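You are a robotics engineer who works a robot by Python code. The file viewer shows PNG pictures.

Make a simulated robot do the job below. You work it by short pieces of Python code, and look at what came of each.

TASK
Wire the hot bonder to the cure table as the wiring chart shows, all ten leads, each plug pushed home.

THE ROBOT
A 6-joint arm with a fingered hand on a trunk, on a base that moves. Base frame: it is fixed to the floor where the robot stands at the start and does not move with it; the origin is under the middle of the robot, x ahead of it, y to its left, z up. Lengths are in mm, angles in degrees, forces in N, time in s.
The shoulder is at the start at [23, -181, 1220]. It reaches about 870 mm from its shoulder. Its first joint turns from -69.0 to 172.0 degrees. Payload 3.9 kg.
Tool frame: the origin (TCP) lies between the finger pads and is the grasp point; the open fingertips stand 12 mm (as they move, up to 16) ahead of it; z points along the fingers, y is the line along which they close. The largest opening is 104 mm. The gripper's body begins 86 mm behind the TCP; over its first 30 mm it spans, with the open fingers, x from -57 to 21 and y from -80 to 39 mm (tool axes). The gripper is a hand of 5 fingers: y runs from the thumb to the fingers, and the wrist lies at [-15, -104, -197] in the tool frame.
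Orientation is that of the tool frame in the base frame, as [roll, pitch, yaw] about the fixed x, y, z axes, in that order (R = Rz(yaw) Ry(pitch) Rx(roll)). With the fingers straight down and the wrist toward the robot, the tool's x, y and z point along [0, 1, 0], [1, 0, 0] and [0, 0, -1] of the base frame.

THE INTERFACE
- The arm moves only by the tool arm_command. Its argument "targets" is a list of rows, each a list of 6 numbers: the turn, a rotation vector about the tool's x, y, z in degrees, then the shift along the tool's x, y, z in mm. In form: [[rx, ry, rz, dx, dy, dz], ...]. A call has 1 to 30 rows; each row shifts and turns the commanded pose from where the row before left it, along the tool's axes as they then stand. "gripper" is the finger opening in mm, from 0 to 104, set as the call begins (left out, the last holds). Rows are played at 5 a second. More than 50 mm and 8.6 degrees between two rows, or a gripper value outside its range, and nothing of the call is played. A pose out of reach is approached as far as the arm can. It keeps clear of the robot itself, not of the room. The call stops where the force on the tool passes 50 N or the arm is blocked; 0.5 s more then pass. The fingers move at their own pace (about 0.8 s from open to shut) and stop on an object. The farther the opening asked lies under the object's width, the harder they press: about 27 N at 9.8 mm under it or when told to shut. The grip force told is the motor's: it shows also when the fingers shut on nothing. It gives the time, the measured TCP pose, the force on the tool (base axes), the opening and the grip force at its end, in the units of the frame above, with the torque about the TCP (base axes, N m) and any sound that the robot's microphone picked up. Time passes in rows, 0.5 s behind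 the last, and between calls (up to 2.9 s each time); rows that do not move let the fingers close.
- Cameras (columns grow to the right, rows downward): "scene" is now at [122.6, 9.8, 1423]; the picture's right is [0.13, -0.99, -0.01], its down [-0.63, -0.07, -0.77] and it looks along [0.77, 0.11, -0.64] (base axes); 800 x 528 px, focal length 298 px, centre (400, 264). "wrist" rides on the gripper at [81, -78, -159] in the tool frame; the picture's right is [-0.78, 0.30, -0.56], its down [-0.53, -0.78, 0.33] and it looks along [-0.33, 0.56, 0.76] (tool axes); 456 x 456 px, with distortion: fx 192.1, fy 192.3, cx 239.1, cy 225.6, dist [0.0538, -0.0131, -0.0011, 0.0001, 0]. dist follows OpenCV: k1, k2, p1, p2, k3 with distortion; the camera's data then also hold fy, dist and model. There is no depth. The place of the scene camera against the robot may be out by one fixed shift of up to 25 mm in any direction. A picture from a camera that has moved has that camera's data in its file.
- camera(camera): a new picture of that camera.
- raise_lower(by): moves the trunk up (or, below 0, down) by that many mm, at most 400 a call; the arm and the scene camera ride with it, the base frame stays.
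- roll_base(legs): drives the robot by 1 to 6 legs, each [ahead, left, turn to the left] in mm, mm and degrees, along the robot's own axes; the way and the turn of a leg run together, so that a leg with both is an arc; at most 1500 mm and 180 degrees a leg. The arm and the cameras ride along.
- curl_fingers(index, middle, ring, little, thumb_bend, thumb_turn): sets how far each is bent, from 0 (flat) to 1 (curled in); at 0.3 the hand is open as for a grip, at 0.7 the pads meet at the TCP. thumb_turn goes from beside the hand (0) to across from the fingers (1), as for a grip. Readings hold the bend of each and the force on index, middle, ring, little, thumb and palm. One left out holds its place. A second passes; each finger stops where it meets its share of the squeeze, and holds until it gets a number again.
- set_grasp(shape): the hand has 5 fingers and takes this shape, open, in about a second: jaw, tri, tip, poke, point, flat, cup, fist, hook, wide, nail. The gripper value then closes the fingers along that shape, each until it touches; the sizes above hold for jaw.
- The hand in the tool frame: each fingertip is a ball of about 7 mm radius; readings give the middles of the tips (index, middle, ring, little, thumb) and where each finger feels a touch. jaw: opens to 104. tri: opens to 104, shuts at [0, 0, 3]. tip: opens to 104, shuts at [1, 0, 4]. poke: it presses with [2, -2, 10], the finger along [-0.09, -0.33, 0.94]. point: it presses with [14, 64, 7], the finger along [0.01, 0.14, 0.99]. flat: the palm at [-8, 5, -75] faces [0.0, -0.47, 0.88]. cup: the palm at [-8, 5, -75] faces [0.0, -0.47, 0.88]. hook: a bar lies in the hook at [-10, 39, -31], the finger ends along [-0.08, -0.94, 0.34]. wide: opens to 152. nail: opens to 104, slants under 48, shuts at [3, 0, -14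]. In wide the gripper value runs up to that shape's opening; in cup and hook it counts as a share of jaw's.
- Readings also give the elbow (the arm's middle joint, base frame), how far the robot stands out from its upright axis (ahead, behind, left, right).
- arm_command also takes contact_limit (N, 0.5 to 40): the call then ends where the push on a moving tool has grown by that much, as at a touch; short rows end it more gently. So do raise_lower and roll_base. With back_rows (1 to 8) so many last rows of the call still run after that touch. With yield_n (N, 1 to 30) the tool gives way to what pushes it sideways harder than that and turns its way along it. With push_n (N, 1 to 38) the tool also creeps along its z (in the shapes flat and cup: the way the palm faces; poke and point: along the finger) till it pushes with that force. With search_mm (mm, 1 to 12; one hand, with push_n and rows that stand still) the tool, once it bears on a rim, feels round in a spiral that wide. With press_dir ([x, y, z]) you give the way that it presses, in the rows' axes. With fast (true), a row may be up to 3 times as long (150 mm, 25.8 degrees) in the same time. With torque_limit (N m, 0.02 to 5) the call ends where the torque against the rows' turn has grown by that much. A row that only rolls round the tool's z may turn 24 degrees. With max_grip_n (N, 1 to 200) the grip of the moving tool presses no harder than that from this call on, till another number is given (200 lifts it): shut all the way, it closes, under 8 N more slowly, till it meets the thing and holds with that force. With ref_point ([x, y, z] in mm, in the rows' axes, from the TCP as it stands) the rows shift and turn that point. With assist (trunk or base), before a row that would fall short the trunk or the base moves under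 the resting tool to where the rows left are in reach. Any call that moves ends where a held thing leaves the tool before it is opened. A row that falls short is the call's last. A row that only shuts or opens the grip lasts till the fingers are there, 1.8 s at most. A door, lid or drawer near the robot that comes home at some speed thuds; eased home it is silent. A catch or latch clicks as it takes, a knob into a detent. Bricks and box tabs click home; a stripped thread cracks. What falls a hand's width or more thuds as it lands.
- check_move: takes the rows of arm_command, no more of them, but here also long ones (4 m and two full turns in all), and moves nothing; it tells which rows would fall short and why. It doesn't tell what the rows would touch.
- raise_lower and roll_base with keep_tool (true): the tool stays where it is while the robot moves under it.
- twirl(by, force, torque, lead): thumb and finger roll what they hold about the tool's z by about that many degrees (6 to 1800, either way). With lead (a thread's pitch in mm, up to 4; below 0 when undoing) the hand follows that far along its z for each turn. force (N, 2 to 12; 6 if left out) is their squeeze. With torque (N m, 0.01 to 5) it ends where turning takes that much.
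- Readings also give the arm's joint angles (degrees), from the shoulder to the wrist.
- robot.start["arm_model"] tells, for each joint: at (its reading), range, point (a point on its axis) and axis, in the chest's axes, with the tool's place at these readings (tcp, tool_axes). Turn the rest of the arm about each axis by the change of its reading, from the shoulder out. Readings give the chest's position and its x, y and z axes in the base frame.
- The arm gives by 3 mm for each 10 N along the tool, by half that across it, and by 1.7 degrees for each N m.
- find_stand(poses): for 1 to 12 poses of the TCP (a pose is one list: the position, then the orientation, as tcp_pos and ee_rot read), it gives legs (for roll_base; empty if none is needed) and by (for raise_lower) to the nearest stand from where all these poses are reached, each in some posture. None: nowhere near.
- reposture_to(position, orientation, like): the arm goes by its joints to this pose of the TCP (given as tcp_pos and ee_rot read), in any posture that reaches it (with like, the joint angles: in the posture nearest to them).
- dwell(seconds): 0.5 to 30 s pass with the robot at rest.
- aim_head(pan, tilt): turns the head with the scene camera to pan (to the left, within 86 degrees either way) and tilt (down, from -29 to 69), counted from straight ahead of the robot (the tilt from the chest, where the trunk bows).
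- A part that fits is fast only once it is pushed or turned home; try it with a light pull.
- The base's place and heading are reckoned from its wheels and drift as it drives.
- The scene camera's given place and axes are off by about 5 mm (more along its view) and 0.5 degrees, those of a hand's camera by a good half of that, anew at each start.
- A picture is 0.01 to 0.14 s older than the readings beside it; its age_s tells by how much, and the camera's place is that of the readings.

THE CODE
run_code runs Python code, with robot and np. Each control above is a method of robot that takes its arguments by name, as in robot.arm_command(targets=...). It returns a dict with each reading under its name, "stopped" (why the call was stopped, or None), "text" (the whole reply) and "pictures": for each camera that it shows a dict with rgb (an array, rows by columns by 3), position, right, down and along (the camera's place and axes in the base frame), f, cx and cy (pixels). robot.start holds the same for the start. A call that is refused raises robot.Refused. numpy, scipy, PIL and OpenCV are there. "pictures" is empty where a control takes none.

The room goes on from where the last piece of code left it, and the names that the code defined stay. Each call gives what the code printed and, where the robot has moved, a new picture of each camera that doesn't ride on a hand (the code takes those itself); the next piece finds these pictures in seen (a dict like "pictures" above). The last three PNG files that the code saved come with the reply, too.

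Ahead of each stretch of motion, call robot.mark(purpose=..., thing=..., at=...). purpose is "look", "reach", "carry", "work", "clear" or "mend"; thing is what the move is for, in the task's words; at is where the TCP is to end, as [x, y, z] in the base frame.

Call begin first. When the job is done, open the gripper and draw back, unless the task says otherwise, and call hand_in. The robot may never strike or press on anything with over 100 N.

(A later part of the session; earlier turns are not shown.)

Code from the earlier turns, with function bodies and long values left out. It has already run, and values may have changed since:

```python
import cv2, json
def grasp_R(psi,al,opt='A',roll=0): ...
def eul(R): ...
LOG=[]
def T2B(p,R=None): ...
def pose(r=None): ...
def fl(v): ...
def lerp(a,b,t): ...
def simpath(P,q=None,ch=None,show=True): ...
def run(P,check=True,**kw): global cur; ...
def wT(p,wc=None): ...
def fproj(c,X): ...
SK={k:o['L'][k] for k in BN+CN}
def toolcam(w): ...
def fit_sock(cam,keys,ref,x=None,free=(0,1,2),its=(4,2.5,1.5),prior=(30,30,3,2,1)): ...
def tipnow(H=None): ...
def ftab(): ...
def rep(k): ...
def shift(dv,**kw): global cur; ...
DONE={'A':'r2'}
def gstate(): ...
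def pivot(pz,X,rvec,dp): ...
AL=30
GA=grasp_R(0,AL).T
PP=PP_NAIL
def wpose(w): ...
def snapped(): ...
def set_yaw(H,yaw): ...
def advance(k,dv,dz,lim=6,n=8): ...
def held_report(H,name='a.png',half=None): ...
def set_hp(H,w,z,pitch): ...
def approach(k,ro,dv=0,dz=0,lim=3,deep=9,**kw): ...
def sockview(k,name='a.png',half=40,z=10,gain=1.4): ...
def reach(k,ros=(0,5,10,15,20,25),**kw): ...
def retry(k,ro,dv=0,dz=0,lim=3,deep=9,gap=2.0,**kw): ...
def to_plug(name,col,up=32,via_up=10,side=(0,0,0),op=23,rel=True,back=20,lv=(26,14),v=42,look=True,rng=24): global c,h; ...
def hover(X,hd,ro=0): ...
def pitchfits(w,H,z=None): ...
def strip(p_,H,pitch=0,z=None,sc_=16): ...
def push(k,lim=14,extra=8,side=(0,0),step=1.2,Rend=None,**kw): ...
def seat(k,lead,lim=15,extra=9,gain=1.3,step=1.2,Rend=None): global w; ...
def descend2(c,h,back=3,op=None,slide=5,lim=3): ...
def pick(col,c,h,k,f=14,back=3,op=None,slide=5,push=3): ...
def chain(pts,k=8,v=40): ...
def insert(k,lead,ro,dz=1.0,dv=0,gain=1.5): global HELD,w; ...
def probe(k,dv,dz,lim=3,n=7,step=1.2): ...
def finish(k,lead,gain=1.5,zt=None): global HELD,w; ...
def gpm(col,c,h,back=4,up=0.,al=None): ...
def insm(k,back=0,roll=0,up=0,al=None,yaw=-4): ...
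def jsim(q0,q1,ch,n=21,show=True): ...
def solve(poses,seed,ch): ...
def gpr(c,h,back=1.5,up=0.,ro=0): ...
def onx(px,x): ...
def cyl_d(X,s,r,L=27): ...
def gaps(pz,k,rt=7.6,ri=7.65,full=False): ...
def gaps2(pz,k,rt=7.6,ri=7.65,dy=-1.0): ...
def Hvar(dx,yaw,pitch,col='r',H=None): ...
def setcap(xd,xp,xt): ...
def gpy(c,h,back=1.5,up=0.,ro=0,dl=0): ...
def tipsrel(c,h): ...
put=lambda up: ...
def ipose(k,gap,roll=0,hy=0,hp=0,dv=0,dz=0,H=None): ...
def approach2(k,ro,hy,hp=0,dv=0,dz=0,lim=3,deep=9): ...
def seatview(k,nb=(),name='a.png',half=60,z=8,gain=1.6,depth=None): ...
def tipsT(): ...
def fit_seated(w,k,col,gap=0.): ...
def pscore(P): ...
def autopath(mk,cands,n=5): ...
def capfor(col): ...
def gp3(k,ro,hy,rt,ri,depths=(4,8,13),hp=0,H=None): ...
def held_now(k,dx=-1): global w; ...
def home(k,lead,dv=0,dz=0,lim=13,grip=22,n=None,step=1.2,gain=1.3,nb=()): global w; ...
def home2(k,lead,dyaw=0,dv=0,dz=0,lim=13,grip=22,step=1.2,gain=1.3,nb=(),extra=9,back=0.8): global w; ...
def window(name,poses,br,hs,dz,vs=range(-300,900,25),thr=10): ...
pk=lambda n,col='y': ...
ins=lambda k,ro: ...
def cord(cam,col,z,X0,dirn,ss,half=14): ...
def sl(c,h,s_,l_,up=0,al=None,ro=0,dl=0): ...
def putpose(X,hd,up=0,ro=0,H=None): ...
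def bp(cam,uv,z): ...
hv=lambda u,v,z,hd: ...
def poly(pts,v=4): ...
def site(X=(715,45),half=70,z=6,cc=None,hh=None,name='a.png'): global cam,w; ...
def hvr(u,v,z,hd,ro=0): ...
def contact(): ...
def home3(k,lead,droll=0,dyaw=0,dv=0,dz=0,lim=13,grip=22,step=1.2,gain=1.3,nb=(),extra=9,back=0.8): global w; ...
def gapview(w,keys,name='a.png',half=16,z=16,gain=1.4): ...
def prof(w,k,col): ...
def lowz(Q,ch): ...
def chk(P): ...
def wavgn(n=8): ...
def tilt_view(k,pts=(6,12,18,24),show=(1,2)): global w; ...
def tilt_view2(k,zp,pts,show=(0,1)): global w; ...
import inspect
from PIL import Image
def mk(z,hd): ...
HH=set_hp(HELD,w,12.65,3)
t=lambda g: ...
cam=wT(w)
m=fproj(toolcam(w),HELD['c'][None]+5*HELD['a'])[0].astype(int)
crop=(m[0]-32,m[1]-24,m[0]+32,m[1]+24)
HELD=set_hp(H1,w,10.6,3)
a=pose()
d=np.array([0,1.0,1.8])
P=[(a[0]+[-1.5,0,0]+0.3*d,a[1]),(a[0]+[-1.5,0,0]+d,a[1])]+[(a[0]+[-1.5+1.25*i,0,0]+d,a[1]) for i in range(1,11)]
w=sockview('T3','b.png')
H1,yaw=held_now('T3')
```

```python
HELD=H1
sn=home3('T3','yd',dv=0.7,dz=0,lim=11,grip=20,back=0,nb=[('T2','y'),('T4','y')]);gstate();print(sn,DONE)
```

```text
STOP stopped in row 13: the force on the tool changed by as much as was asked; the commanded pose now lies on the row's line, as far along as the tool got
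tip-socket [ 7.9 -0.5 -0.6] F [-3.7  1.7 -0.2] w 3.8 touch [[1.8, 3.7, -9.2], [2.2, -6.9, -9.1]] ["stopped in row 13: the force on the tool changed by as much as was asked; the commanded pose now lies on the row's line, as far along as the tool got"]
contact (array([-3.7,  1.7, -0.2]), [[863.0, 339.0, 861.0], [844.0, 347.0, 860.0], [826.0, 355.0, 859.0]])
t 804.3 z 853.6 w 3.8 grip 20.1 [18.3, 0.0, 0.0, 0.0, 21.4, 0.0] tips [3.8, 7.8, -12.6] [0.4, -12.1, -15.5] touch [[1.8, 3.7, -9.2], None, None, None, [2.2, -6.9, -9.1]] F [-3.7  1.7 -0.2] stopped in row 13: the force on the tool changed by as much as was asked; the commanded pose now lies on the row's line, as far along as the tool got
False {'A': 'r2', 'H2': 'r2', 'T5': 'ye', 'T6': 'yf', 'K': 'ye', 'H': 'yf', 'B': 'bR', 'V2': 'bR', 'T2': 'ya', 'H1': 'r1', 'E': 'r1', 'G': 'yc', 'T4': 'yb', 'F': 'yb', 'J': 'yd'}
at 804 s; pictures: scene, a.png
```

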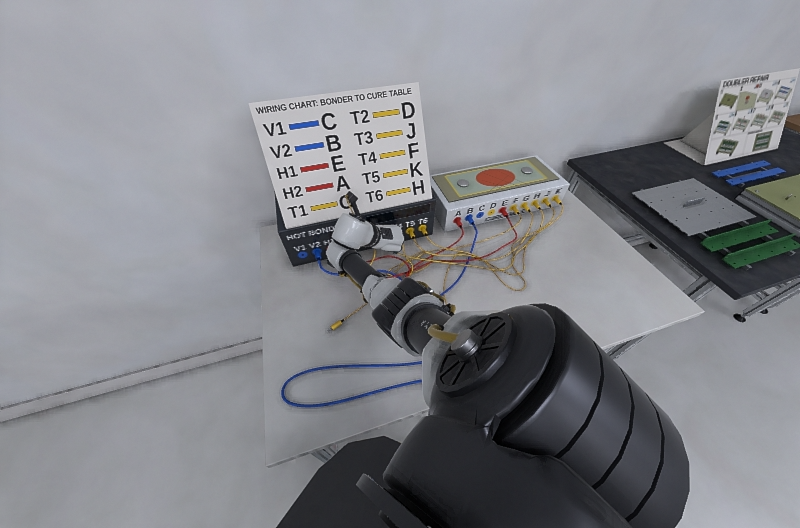

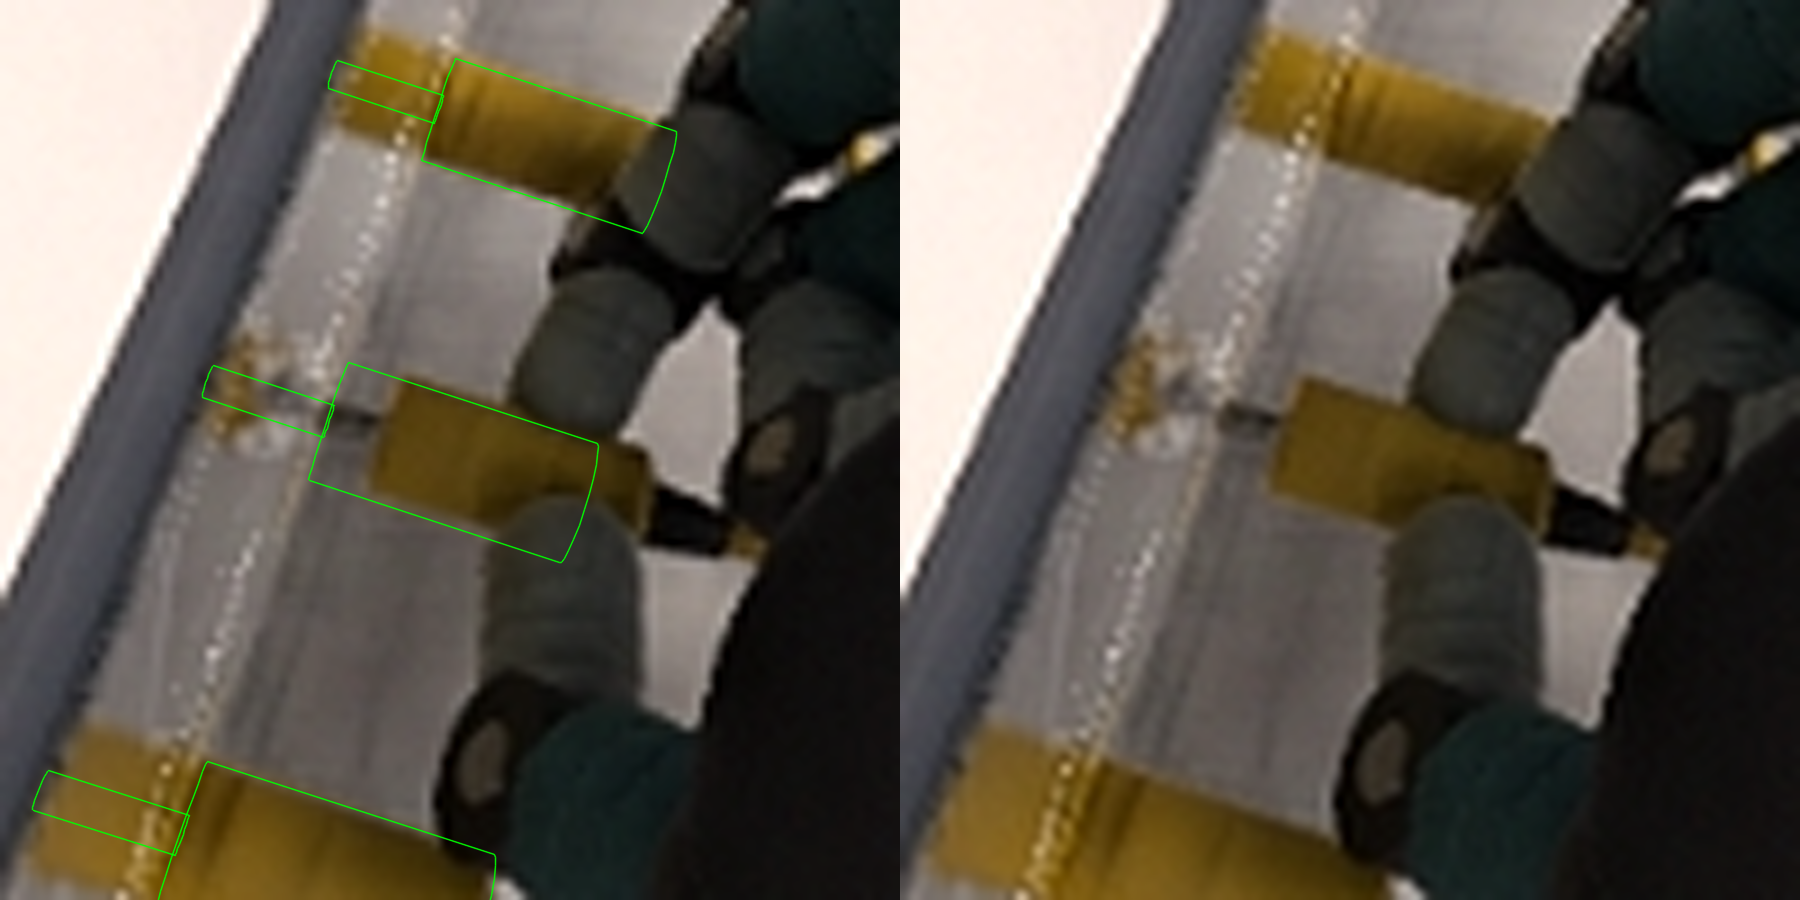

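```python
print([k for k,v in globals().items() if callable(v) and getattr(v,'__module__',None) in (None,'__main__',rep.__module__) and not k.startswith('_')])
w=wavgn(8)
for k,g in [('T2',0),('T4',0),('T5',0),('T6',0),('T3',6)]: fit_seated(w,k,'y',g)
print(tipsT(),SK['T3'],PP,GA.T@PP);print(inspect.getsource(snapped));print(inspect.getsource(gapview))
print(eul(pose()[1]@grasp_R(0,AL).T),AL)
```

```text
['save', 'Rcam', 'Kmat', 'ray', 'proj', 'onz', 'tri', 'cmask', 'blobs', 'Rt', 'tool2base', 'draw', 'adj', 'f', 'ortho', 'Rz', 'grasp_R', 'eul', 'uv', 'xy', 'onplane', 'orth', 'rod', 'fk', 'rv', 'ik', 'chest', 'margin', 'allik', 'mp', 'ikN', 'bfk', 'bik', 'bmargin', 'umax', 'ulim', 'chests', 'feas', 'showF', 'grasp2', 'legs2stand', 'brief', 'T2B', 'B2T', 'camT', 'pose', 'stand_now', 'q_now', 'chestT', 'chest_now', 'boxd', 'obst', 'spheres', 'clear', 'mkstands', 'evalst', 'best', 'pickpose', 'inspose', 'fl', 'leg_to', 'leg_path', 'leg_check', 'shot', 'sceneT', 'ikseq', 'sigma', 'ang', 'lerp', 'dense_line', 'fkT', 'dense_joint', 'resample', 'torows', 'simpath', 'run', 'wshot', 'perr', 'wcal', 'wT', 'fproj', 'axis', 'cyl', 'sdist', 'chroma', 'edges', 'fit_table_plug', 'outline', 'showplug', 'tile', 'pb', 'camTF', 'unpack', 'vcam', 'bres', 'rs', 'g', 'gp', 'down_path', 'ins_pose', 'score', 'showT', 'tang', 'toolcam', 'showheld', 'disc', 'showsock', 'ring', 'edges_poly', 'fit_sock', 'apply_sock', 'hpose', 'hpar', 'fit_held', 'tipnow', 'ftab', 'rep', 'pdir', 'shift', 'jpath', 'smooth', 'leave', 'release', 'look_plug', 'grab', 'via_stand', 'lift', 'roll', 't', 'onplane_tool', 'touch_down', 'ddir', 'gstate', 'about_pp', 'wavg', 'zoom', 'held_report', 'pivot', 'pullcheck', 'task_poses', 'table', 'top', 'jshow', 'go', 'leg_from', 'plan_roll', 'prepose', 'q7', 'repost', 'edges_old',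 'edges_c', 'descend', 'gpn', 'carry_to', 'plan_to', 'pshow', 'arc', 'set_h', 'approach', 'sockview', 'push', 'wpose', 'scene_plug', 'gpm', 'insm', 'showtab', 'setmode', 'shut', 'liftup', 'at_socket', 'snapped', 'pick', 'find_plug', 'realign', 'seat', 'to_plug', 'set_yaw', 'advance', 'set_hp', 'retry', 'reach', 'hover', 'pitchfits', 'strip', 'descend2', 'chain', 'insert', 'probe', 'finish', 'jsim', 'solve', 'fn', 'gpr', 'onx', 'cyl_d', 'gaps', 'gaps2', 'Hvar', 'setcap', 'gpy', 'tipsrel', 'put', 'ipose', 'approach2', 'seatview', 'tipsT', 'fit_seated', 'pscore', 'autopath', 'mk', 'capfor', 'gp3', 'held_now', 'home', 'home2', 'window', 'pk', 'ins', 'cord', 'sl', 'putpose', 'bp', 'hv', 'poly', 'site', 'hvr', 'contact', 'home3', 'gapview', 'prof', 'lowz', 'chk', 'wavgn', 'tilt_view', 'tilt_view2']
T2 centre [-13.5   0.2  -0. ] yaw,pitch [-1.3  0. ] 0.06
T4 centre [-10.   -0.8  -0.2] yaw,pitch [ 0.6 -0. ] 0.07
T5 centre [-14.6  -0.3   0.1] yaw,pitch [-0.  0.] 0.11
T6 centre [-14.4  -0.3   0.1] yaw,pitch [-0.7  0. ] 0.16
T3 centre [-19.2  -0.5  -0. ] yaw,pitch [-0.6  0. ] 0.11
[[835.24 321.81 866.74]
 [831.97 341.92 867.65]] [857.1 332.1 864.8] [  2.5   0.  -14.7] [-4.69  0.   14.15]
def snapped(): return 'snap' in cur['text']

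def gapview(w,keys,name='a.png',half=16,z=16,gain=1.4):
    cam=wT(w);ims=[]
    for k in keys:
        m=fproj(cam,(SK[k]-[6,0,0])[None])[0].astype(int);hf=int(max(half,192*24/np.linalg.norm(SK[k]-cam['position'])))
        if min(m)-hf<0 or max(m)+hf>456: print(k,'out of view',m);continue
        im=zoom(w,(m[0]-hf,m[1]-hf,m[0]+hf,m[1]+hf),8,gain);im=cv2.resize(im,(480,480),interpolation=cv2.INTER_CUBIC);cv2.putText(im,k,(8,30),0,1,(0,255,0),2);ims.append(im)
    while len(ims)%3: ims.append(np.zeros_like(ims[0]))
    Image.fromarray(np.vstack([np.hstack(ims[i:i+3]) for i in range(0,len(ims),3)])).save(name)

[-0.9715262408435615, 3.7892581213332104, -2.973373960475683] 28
at 804 s; pictures: none, as the robot has not moved
```

```python
robot.mark(purpose='work',thing='plug into socket T3',at=fl(T2B(pose()[0]+[-10,0,-2])))
shift([[-1.8,0,0]]);print(ftab().round(1))
Rb=ipose('T3',0,0,-3,2.5)[1];PB=np.array([2.3,-1.2,-14.3]);tg=(np.array([817.8,332.0,865.0])-Rb@PB,Rb)
a=pose();P=[a,(a[0]+[-3,0,0],a[1]),(a[0]+[-8,0,-0.5],a[1]),lerp((a[0]+[-8,0,-0.5],a[1]),tg,0.7),tg];Q,inf=simpath(P)
run(P,gripper=11,contact_limit=5);gstate();print(tipsT())
w=seatview('T3',[('T2','y'),('T4','y')],half=50,z=9,gain=1.3,depth=8)
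```

```text
[-2.8  2.2 -0.2]
{'n': 5, 'err': np.float64(0.0), 'margin': [91.0, 48.0, 38.0, 140.0, 39.0, 38.0], 'clear': 17, 'sigma': 55, 'step': 3, 'zmin': 851, 'qend': [25.0, 25.0, 48.0, -22.0, -76.0, 134.0]}
t 807.2 z 851.1 w 12.3 grip 0.2 [0.0, 0.0, 0.0, 0.0, 0.0, 0.1] tips [2.8, 12.6, -14.3] [2.6, -13.4, -15.2] touch None F [-0.4 -0.9  0.3] None
[[815.68 318.28 865.33]
 [816.53 344.28 865.81]]
at 808 s; pictures: scene, a.png
```

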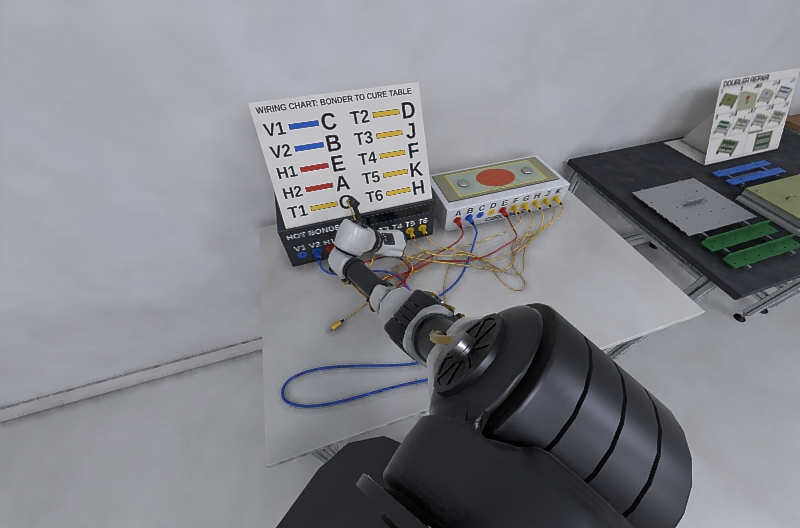

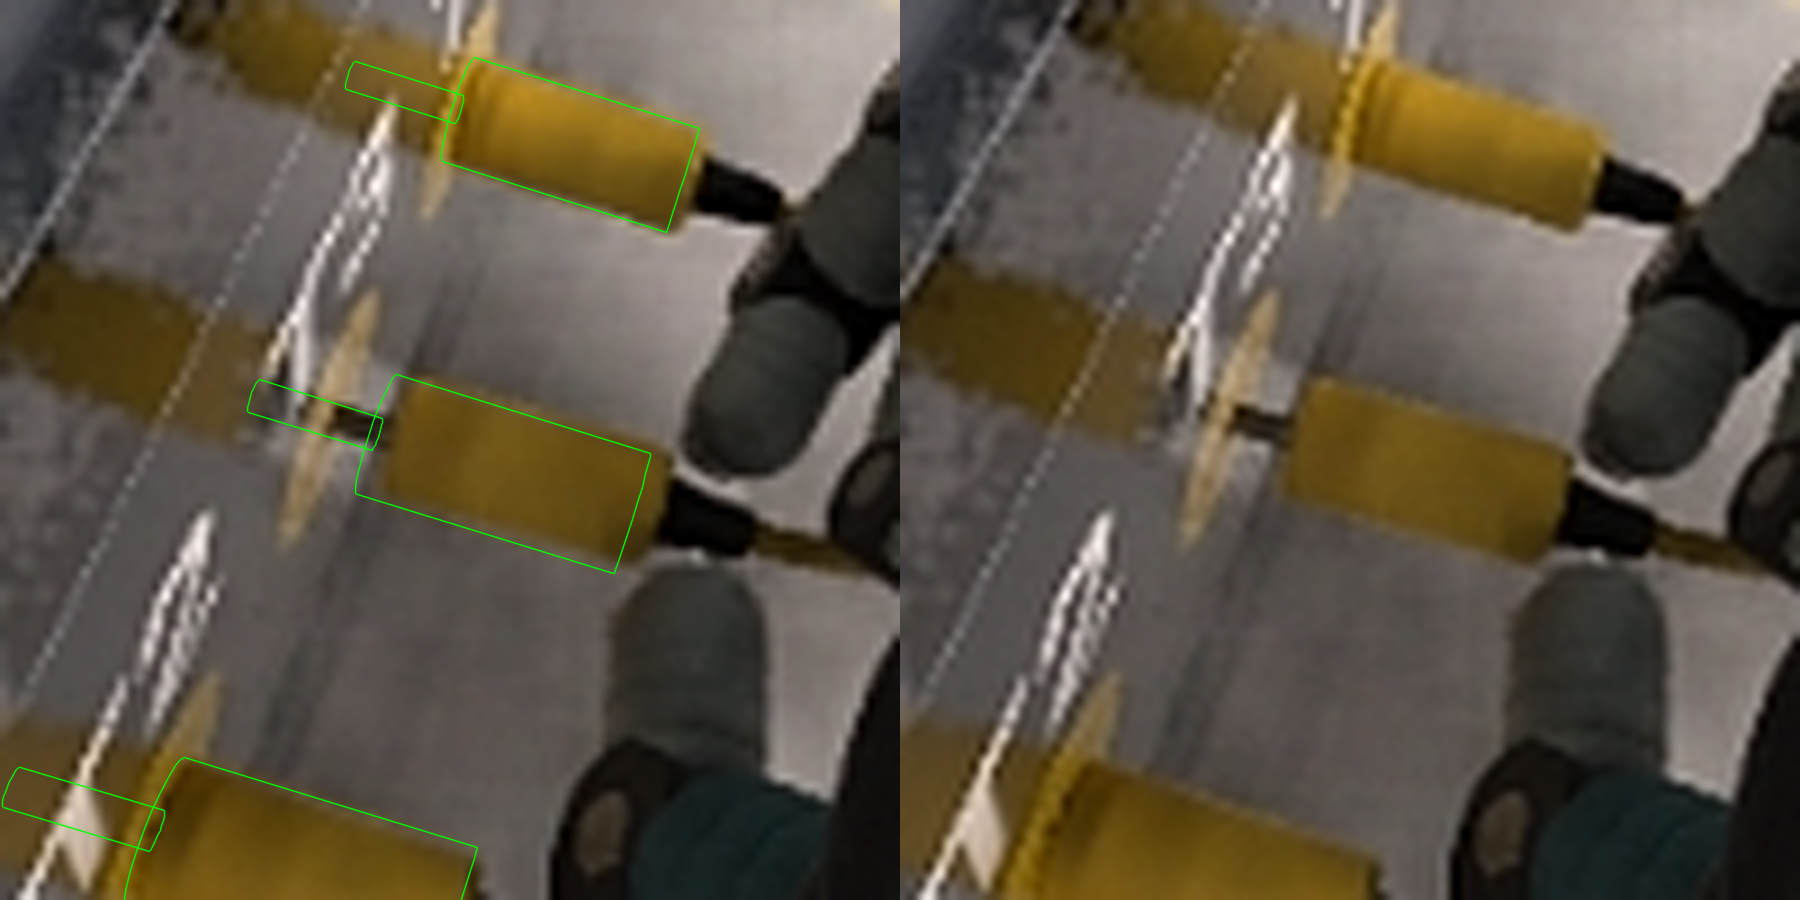

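```python
cur=robot.arm_command(targets=[[0]*6]*2,gripper=0,max_grip_n=4);gstate();print(tipsT())
a=pose();P=[(a[0]+[1.2*i,0.03*i,0],a[1]) for i in range(1,14)]
run(P,contact_limit=13,gripper=0,max_grip_n=12);gstate();rep('T3');print(snapped(),contact(),tipsT())
w=seatview('T3',[('T2','y'),('T4','y')],half=50,z=9,gain=1.3)
```

```text
t 812.6 z 851.0 w 4.6 grip 3.4 [2.3, 0.0, 0.0, 0.0, 2.2, 0.0] tips [4.3, 7.8, -12.9] [1.5, -12.3, -16.3] touch [[4.1, 1.9, -12.3], None, None, None, [8.0, -7.4, -9.3]] F [-0.3  0.1  0. ] None
[[817.92 322.65 864.57]
 [815.03 342.95 866.24]]
STOP stopped in row 7: the force on the tool changed by as much as was asked; the commanded pose now lies on the row's line, as far along as the tool got
t 814.5 z 848.9 w 2.3 grip 11.8 [15.2, 0.1, 0.1, 0.0, 11.8, 0.0] tips [8.1, 7.4, -13.1] [2.4, -8.8, -15.9] touch [[10.3, 1.6, -9.3], None, None, None, [3.5, -4.1, -14.9]] F [-5.  -0.3  1. ] stopped in row 7: the force on the tool changed by as much as was asked; the commanded pose now lies on the row's line, as far along as the tool got
tip-socket [-8.  -3.7 -5.4] F [-5.  -0.3  1. ] w 2.3 touch [[10.3, 1.6, -9.3], [3.5, -4.1, -14.9]] ["stopped in row 7: the force on the tool changed by as much as was asked; the commanded pose now lies on the row's line, as far along as the tool got"]
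False (array([-5. , -0.3,  1. ]), [[843.0, 309.0, 856.0], [824.0, 308.0, 860.0], [804.0, 307.0, 864.0]]) [[821.98 318.65 864.29]
 [816.69 335.23 864.21]]
at 815 s; pictures: scene, a.png
```

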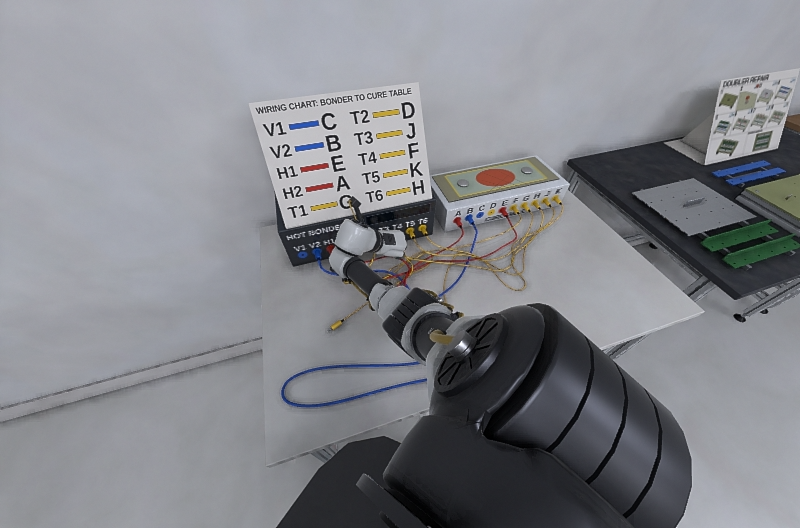

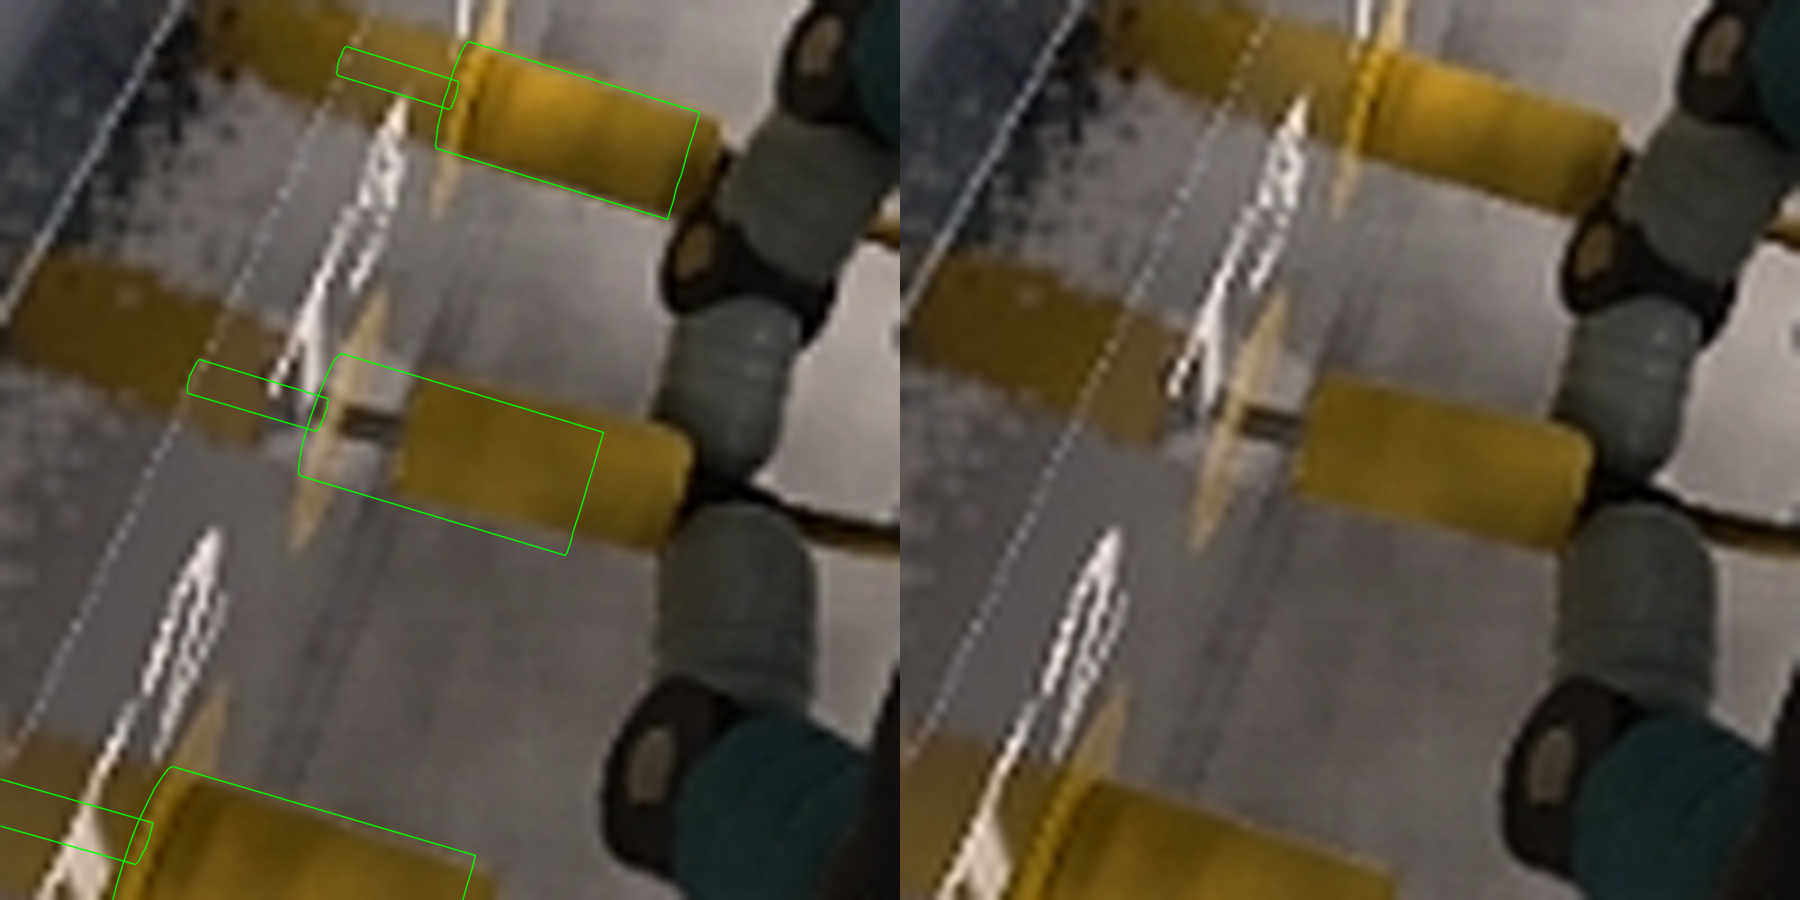

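```python
a=pose();X=tipsT().mean(0)
P=[pivot(a,X,[0,0,-4*f],[-1.8*f,4*f,0.7*f]) for f in (0.33,0.67,1)];Q,inf=simpath(P)
run(P);gstate();print(contact(),tipsT())
w=wavgn(6)
for k,g in [('T2',0),('T4',0),('T5',0),('T3',7)]: fit_seated(w,k,'y',g)
w=seatview('T3',[('T2','y'),('T4','y')],half=50,z=9,gain=1.3,depth=6)
```

```text
{'n': 3, 'err': np.float64(0.0), 'margin': [92.0, 47.0, 42.0, 140.0, 37.0, 35.0], 'clear': 27, 'sigma': 60, 'step': 2, 'zmin': 848, 'qend': [28.0, 24.0, 44.0, -24.0, -78.0, 137.0]}
t 815.7 z 848.3 w 1.4 grip 11.8 [14.1, 0.0, 0.1, 0.0, 9.3, 0.0] tips [8.1, 7.1, -11.5] [2.9, -9.2, -17.0] touch [[10.1, 2.5, -9.1], None, None, None, [5.0, -3.2, -14.6]] F [-1.4 -3.  -0.2] None
(array([-1.4, -3. , -0.2]), [[843.0, 342.0, 851.0], [834.0, 324.0, 850.0], [826.0, 306.0, 849.0]]) [[821.91 322.91 862.22]
 [817.17 340.05 864.83]]
T2 centre [-14.6   0.8   0.1] yaw,pitch [-1.7  0. ] 0.05
T4 centre [-14.9   0.3   0.1] yaw,pitch [ 0.6 -0. ] 0.08
T5 centre [-15.9   0.8   0.1] yaw,pitch [-0.  0.] 0.11
T3 centre [-20.4  -0.3  -0. ] yaw,pitch [ 1.3 -0. ] 0.08
at 816 s; pictures: scene, a.png
```

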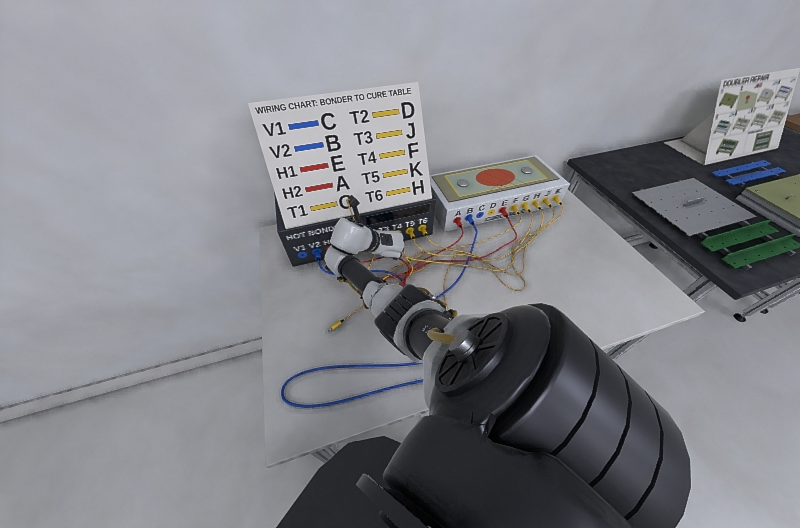

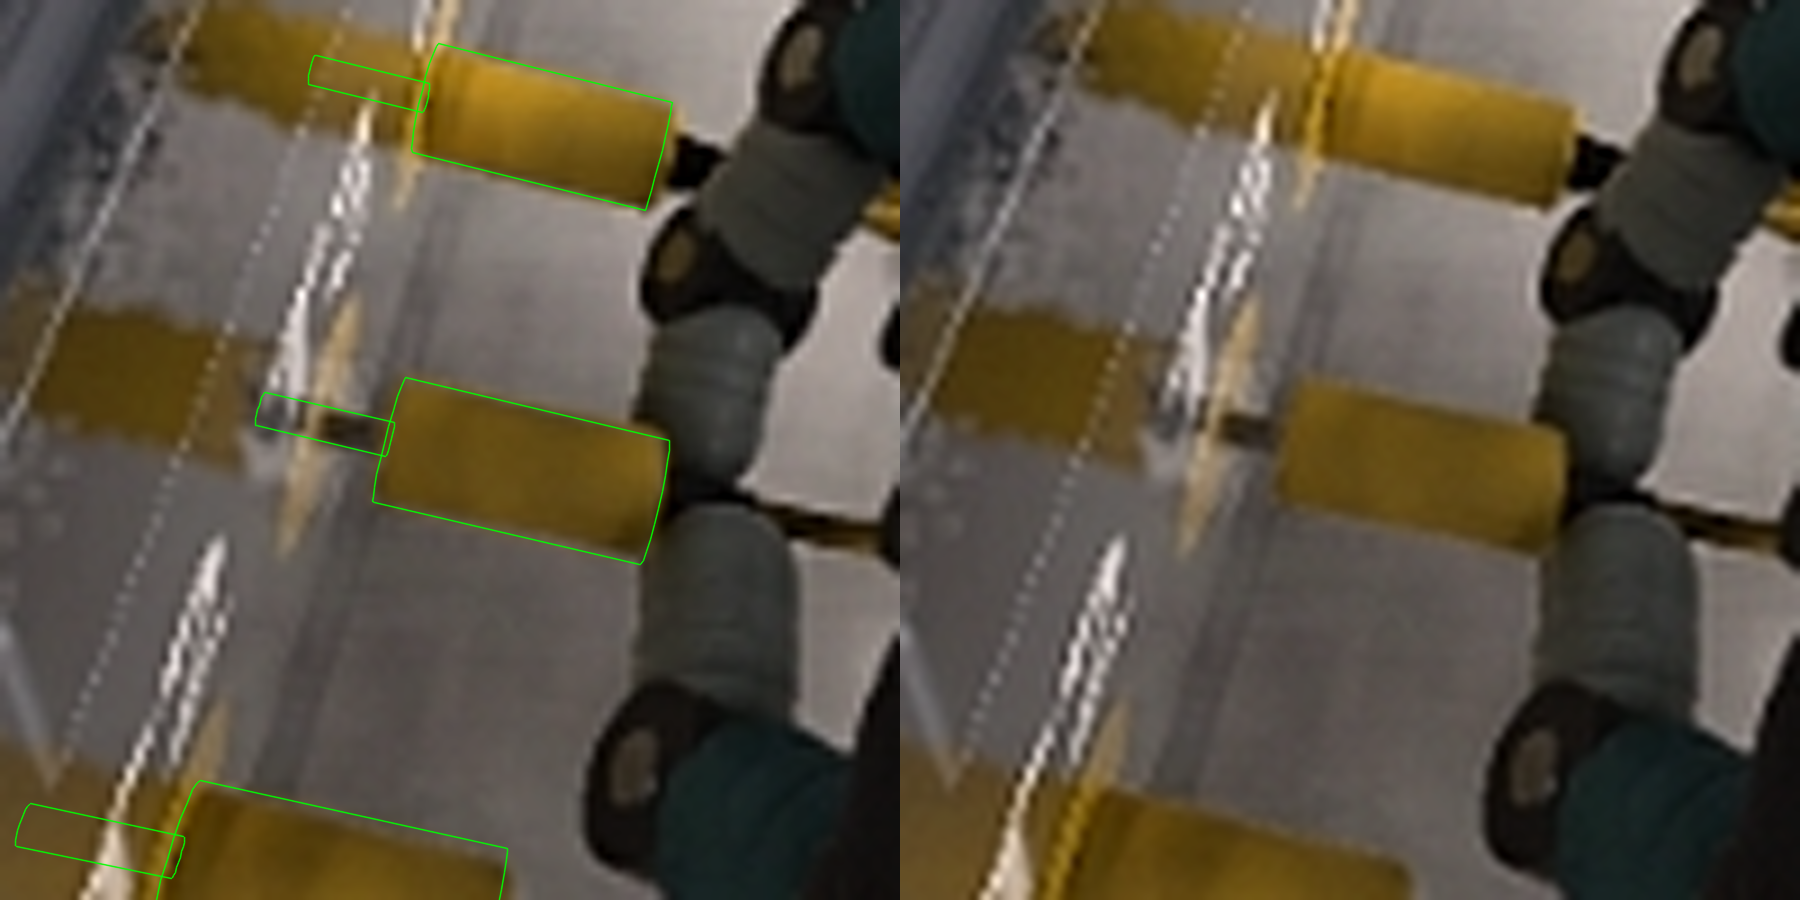

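```python
a=pose();X=np.array([820,SK['T3'][1],SK['T3'][2]])
P=[pivot(a,X,[-4*f,0,0],[0.6*f,0,0.6*f]) for f in (0.5,1)];P+=[(P[-1][0]+[1.2*i,0.04*i,0],P[-1][1]) for i in range(1,13)];Q,inf=simpath(P)
run(P,contact_limit=13);gstate();print(snapped(),contact(),tipsT())
w=seatview('T3',[('T2','y'),('T4','y')],half=50,z=9,gain=1.3)
for k,g in [('T2',0),('T4',0),('T5',0),('T3',3)]: fit_seated(w,k,'y',g)
```

```text
{'n': 14, 'err': np.float64(0.0), 'margin': [95.0, 45.0, 28.0, 133.0, 38.0, 32.0], 'clear': 8, 'sigma': 40, 'step': 3, 'zmin': 848, 'qend': [35.0, 22.0, 30.0, -31.0, -73.0, 140.0]}
STOP stopped in row 10: the force on the tool changed by as much as was asked; the commanded pose now lies on the row's line, as far along as the tool got
t 818.1 z 846.6 w 2.6 grip 12.2 [14.6, 0.0, 0.0, 0.1, 10.7, 0.1] tips [8.0, 6.9, -12.8] [2.5, -8.2, -17.1] touch [[10.5, 2.8, -11.1], None, None, None, [4.3, -3.1, -16.0]] F [-6.  -0.6  1.4] stopped in row 10: the force on the tool changed by as much as was asked; the commanded pose now lies on the row's line, as far along as the tool got
False (array([-6. , -0.6,  1.4]), [[845.0, 315.0, 851.0], [825.0, 313.0, 855.0], [806.0, 311.0, 860.0]]) [[822.81 321.06 862.11]
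 [818.23 337.05 862.39]]
T2 centre [-14.3   0.7  -0. ] yaw,pitch [-1.7  0.1] 0.1
T4 centre [-14.6  -0.4   0.1] yaw,pitch [ 0.2 -0. ] 0.05
T5 centre [-15.7  -0.2   0.1] yaw,pitch [-0.2  0. ] 0.11
T3 centre [-19.5  -1.1   0.3] yaw,pitch [ 2.2 -0.2] 0.04
at 818 s; pictures: scene, a.png
```

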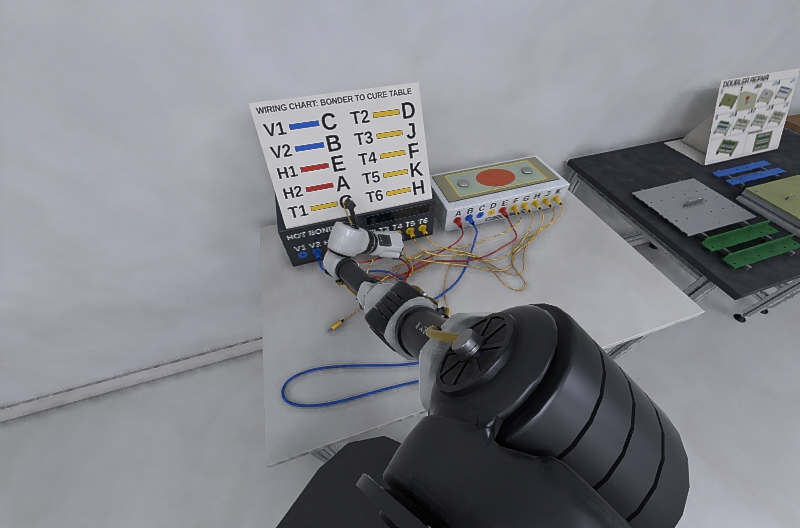

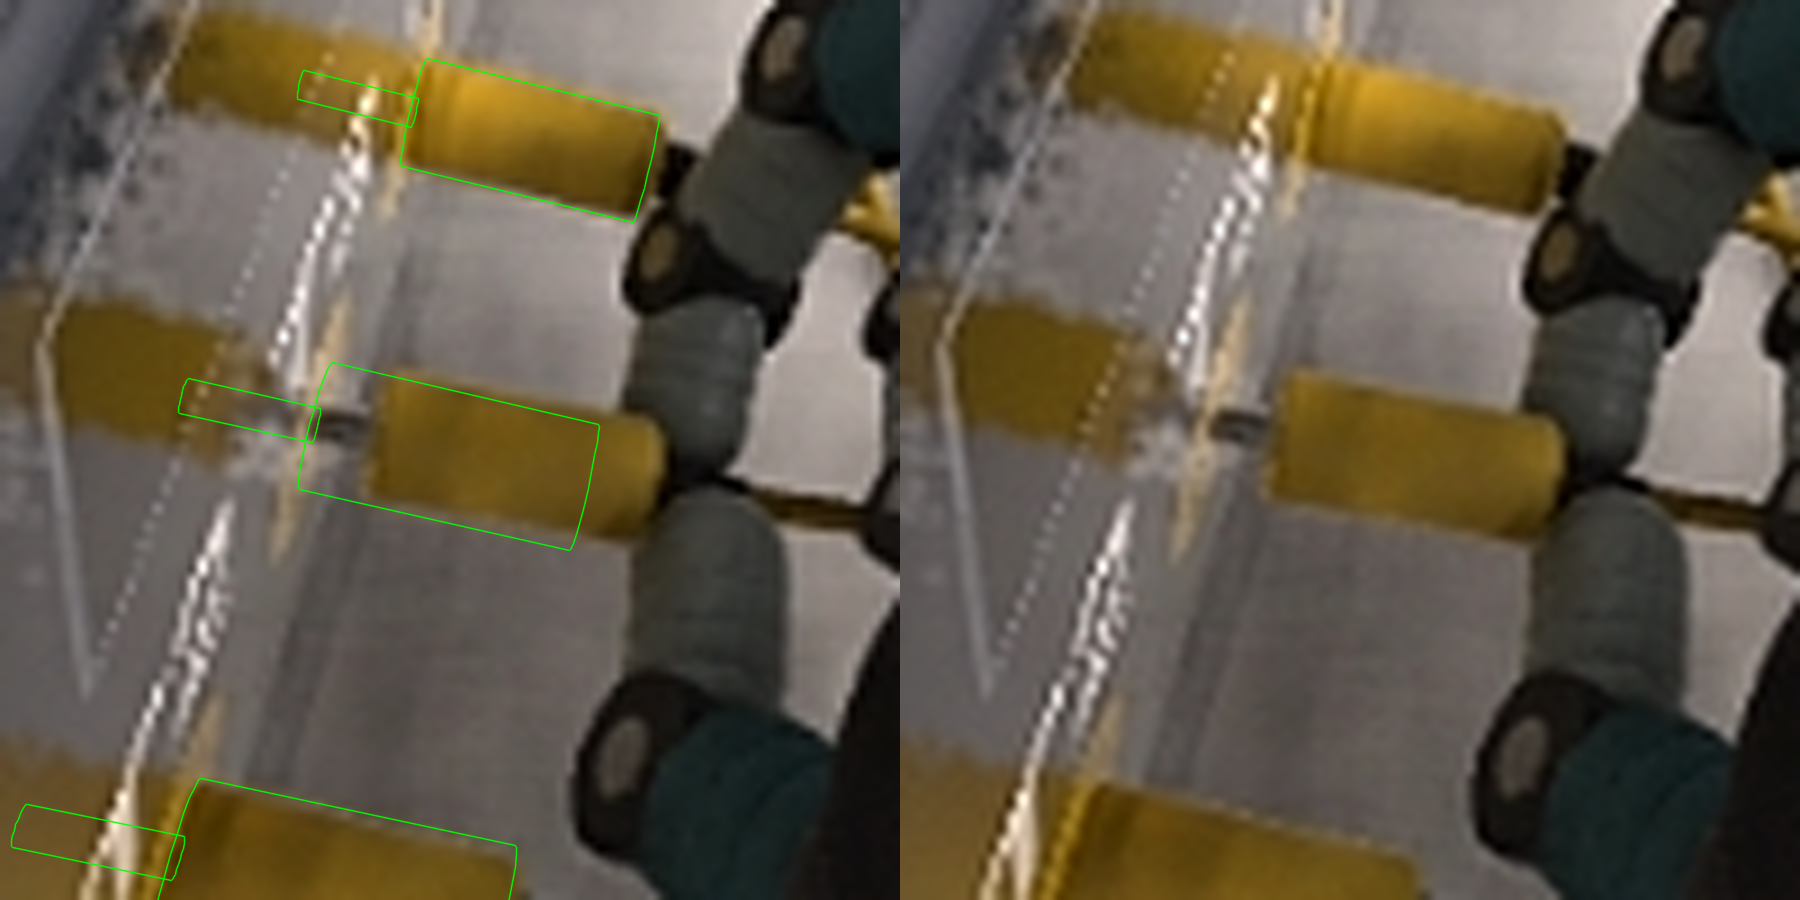

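```python
shift([[-1.5,0.7,1.2],[-1.0,0.8,1.2],[0,0.3,1.1]]);gstate();print(contact(),tipsT())
w=seatview('T3',[('T2','y'),('T4','y')],half=50,z=9,gain=1.3,depth=7)
for k,g in [('T2',0),('T4',0),('T5',0),('T3',5)]: fit_seated(w,k,'y',g)
```

```text
t 819.2 z 850.0 w 1.6 grip 12.0 [13.9, 0.0, 0.1, 0.0, 8.9, 0.0] tips [8.3, 6.8, -12.0] [3.6, -8.6, -16.2] touch [[10.7, 3.3, -9.4], None, None, None, [4.9, -3.0, -15.2]] F [-1.8 -1.7  0.5] None
(array([-1.8, -1.7,  0.5]), [[851.0, 324.0, 835.0], [837.0, 310.0, 839.0], [823.0, 296.0, 843.0]]) [[821.77 324.07 864.89]
 [817.98 340.27 865.45]]
T2 centre [-14.9   1.2  -0. ] yaw,pitch [-1.5  0.1] 0.06
T4 centre [-15.3   0.5   0.1] yaw,pitch [ 0.3 -0. ] 0.05
T5 centre [-16.1   0.9   0.1] yaw,pitch [ 0.1 -0. ] 0.09
T3 centre [-20.2  -0.7   0.2] yaw,pitch [ 2.5 -0.2] 0.04
at 819 s; pictures: scene, a.png
```

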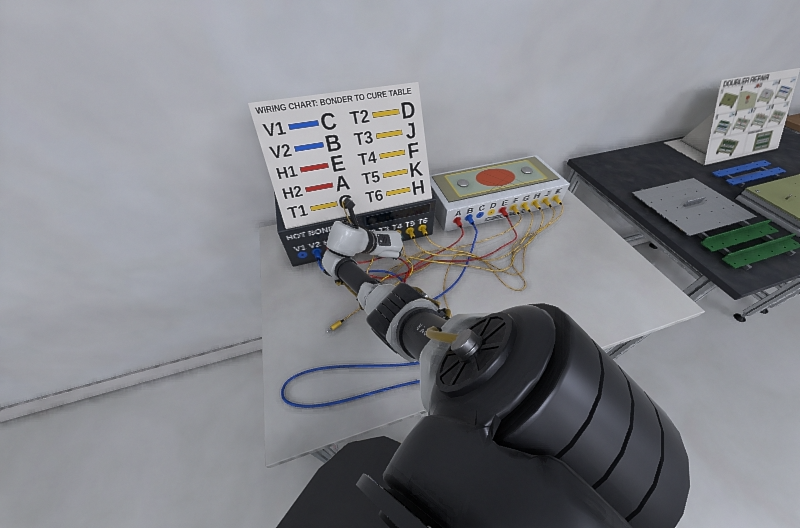

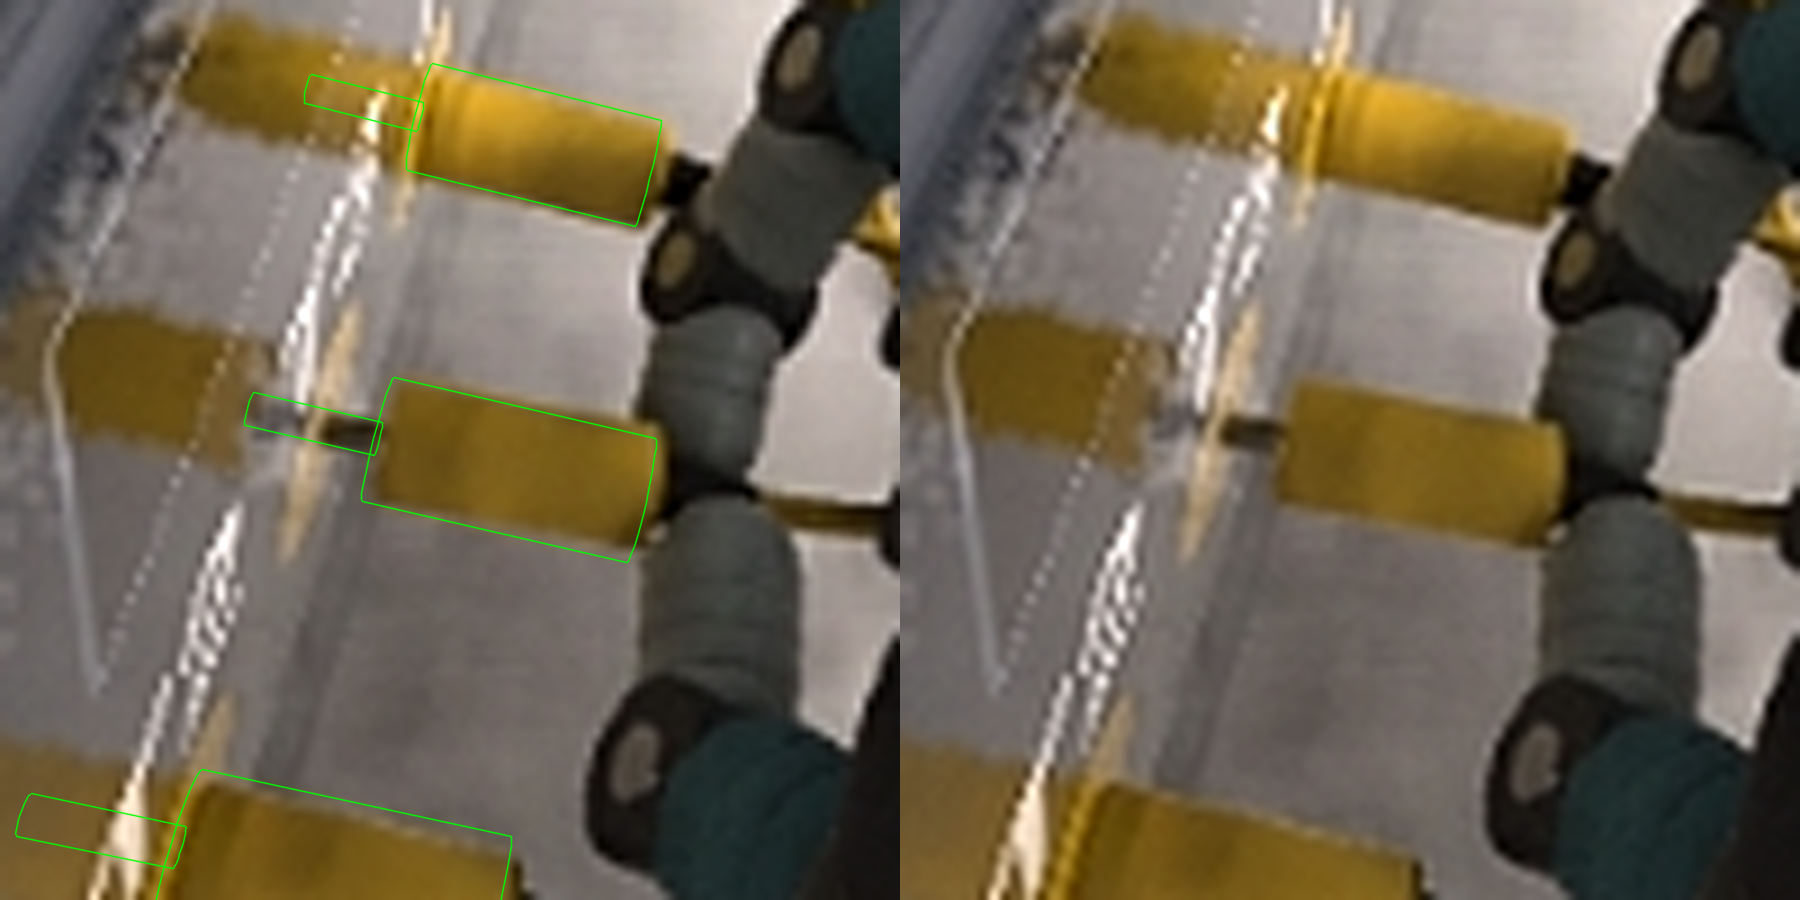

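```python
import re
for t_ in LOG[-12:]:
    L=[l for l in t_.split('\n') if any(s in l for s in('force on','torque','time','moment','wrist_force'))];print(L)
print(LOG[-1])
w=wavgn(6);Image.fromarray(np.clip(w['rgb']*1.3,0,255).astype(np.uint8)).resize((1368,1368),Image.LANCZOS).save('a.png')
```

```text
['wrist_force: [0.3, -0.6, 0.1]', 'moment: [-0.03, 0.01, 0.05]']
['wrist_force: [-2.4, -0.3, -0.1]', 'moment: [-0.03, -0.03, 0.03]', "stopped in row 8: the force on the tool changed by as much as was asked; the commanded pose now lies on the row's line, as far along as the tool got"]
['wrist_force: [-0.2, 0.5, 1.8]', 'moment: [-0.04, -0.03, 0.02]', "stopped in row 4: the force on the tool changed by as much as was asked; the commanded pose now lies on the row's line, as far along as the tool got"]
['wrist_force: [-1.1, -0.7, 0.5]', 'moment: [0.01, 0.03, 0.02]', "stopped in row 7: the force on the tool changed by as much as was asked; the commanded pose now lies on the row's line, as far along as the tool got"]
['wrist_force: [-0.2, 1.0, 0.0]', 'moment: [-0.02, -0.01, 0.07]', "stopped in row 9: the force on the tool changed by as much as was asked; the commanded pose now lies on the row's line, as far along as the tool got"]
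['wrist_force: [-4.0, 0.8, -0.2]', 'moment: [-0.02, -0.02, 0.08]', "stopped in row 13: the force on the tool changed by as much as was asked; the commanded pose now lies on the row's line, as far along as the tool got"]
['wrist_force: [-3.2, 1.5, -0.2]', 'moment: [-0.06, 0.03, 0.03]']
['wrist_force: [-0.2, -1.0, 0.3]', 'moment: [-0.02, 0.0, -0.02]']
['wrist_force: [-4.8, -1.4, 1.0]', 'moment: [0.04, -0.05, -0.1]', "stopped in row 7: the force on the tool changed by as much as was asked; the commanded pose now lies on the row's line, as far along as the tool got"]
['wrist_force: [-0.7, -3.3, -0.2]', 'moment: [0.01, 0.02, -0.05]']
['wrist_force: [-5.7, -2.0, 1.4]', 'moment: [0.02, -0.05, -0.09]', "stopped in row 10: the force on the tool changed by as much as was asked; the commanded pose now lies on the row's line, as far along as the tool got"]
['wrist_force: [-1.3, -2.1, 0.5]', 'moment: [0.01, 0.07, -0.08]']
t: 819.2
tcp_pos: [726.5, 506.3, 850.0]
ee_rot: [174.9, -25.0, 7.4]
wrist_force: [-1.3, -2.1, 0.5]
moment: [0.01, 0.07, -0.08]
width: 1.6
gripper_force: 12.0
shape: nail
bend: [0.75, 1.0, 1.0, 1.0, 1.0, 1.0]
finger forces: [13.9, 0.0, 0.1, 0.0, 8.9, 0.0]
fingertips: [[8.3, 6.8, -12.0], [-7.3, -2.3, -58.2], [-24.7, -3.9, -65.0], [-37.1, -6.0, -70.1], [3.6, -8.6, -16.2]]
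touch: [[10.7, 3.3, -9.4], -, -, -, [4.9, -3.0, -15.2]]
joint angles: [29.4, 22.3, 0.0, 40.2, -29.1, -78.3, 138.1]
elbow: [338.3, 498.1, 1085.7]
joints allow a turn about the tool's z of: [30.0, -110.0]
trunk travel left (down, up): [-442.0, 15.0]
robot x, y, heading: [-18.1, 553.7, 50.2]
stands out: [496.0, 315.0, 284.0, 640.0]
chest position: [-29.1, 527.0, 1339.0]
chest axes: [[0.6393, 0.769, -0.0015], [-0.769, 0.6393, 0.0036], [0.0038, -0.0011, 1.0]]
head pan, tilt: [-54.9, 50.1]
stops so far: 4
at 819 s; pictures: a.png
```

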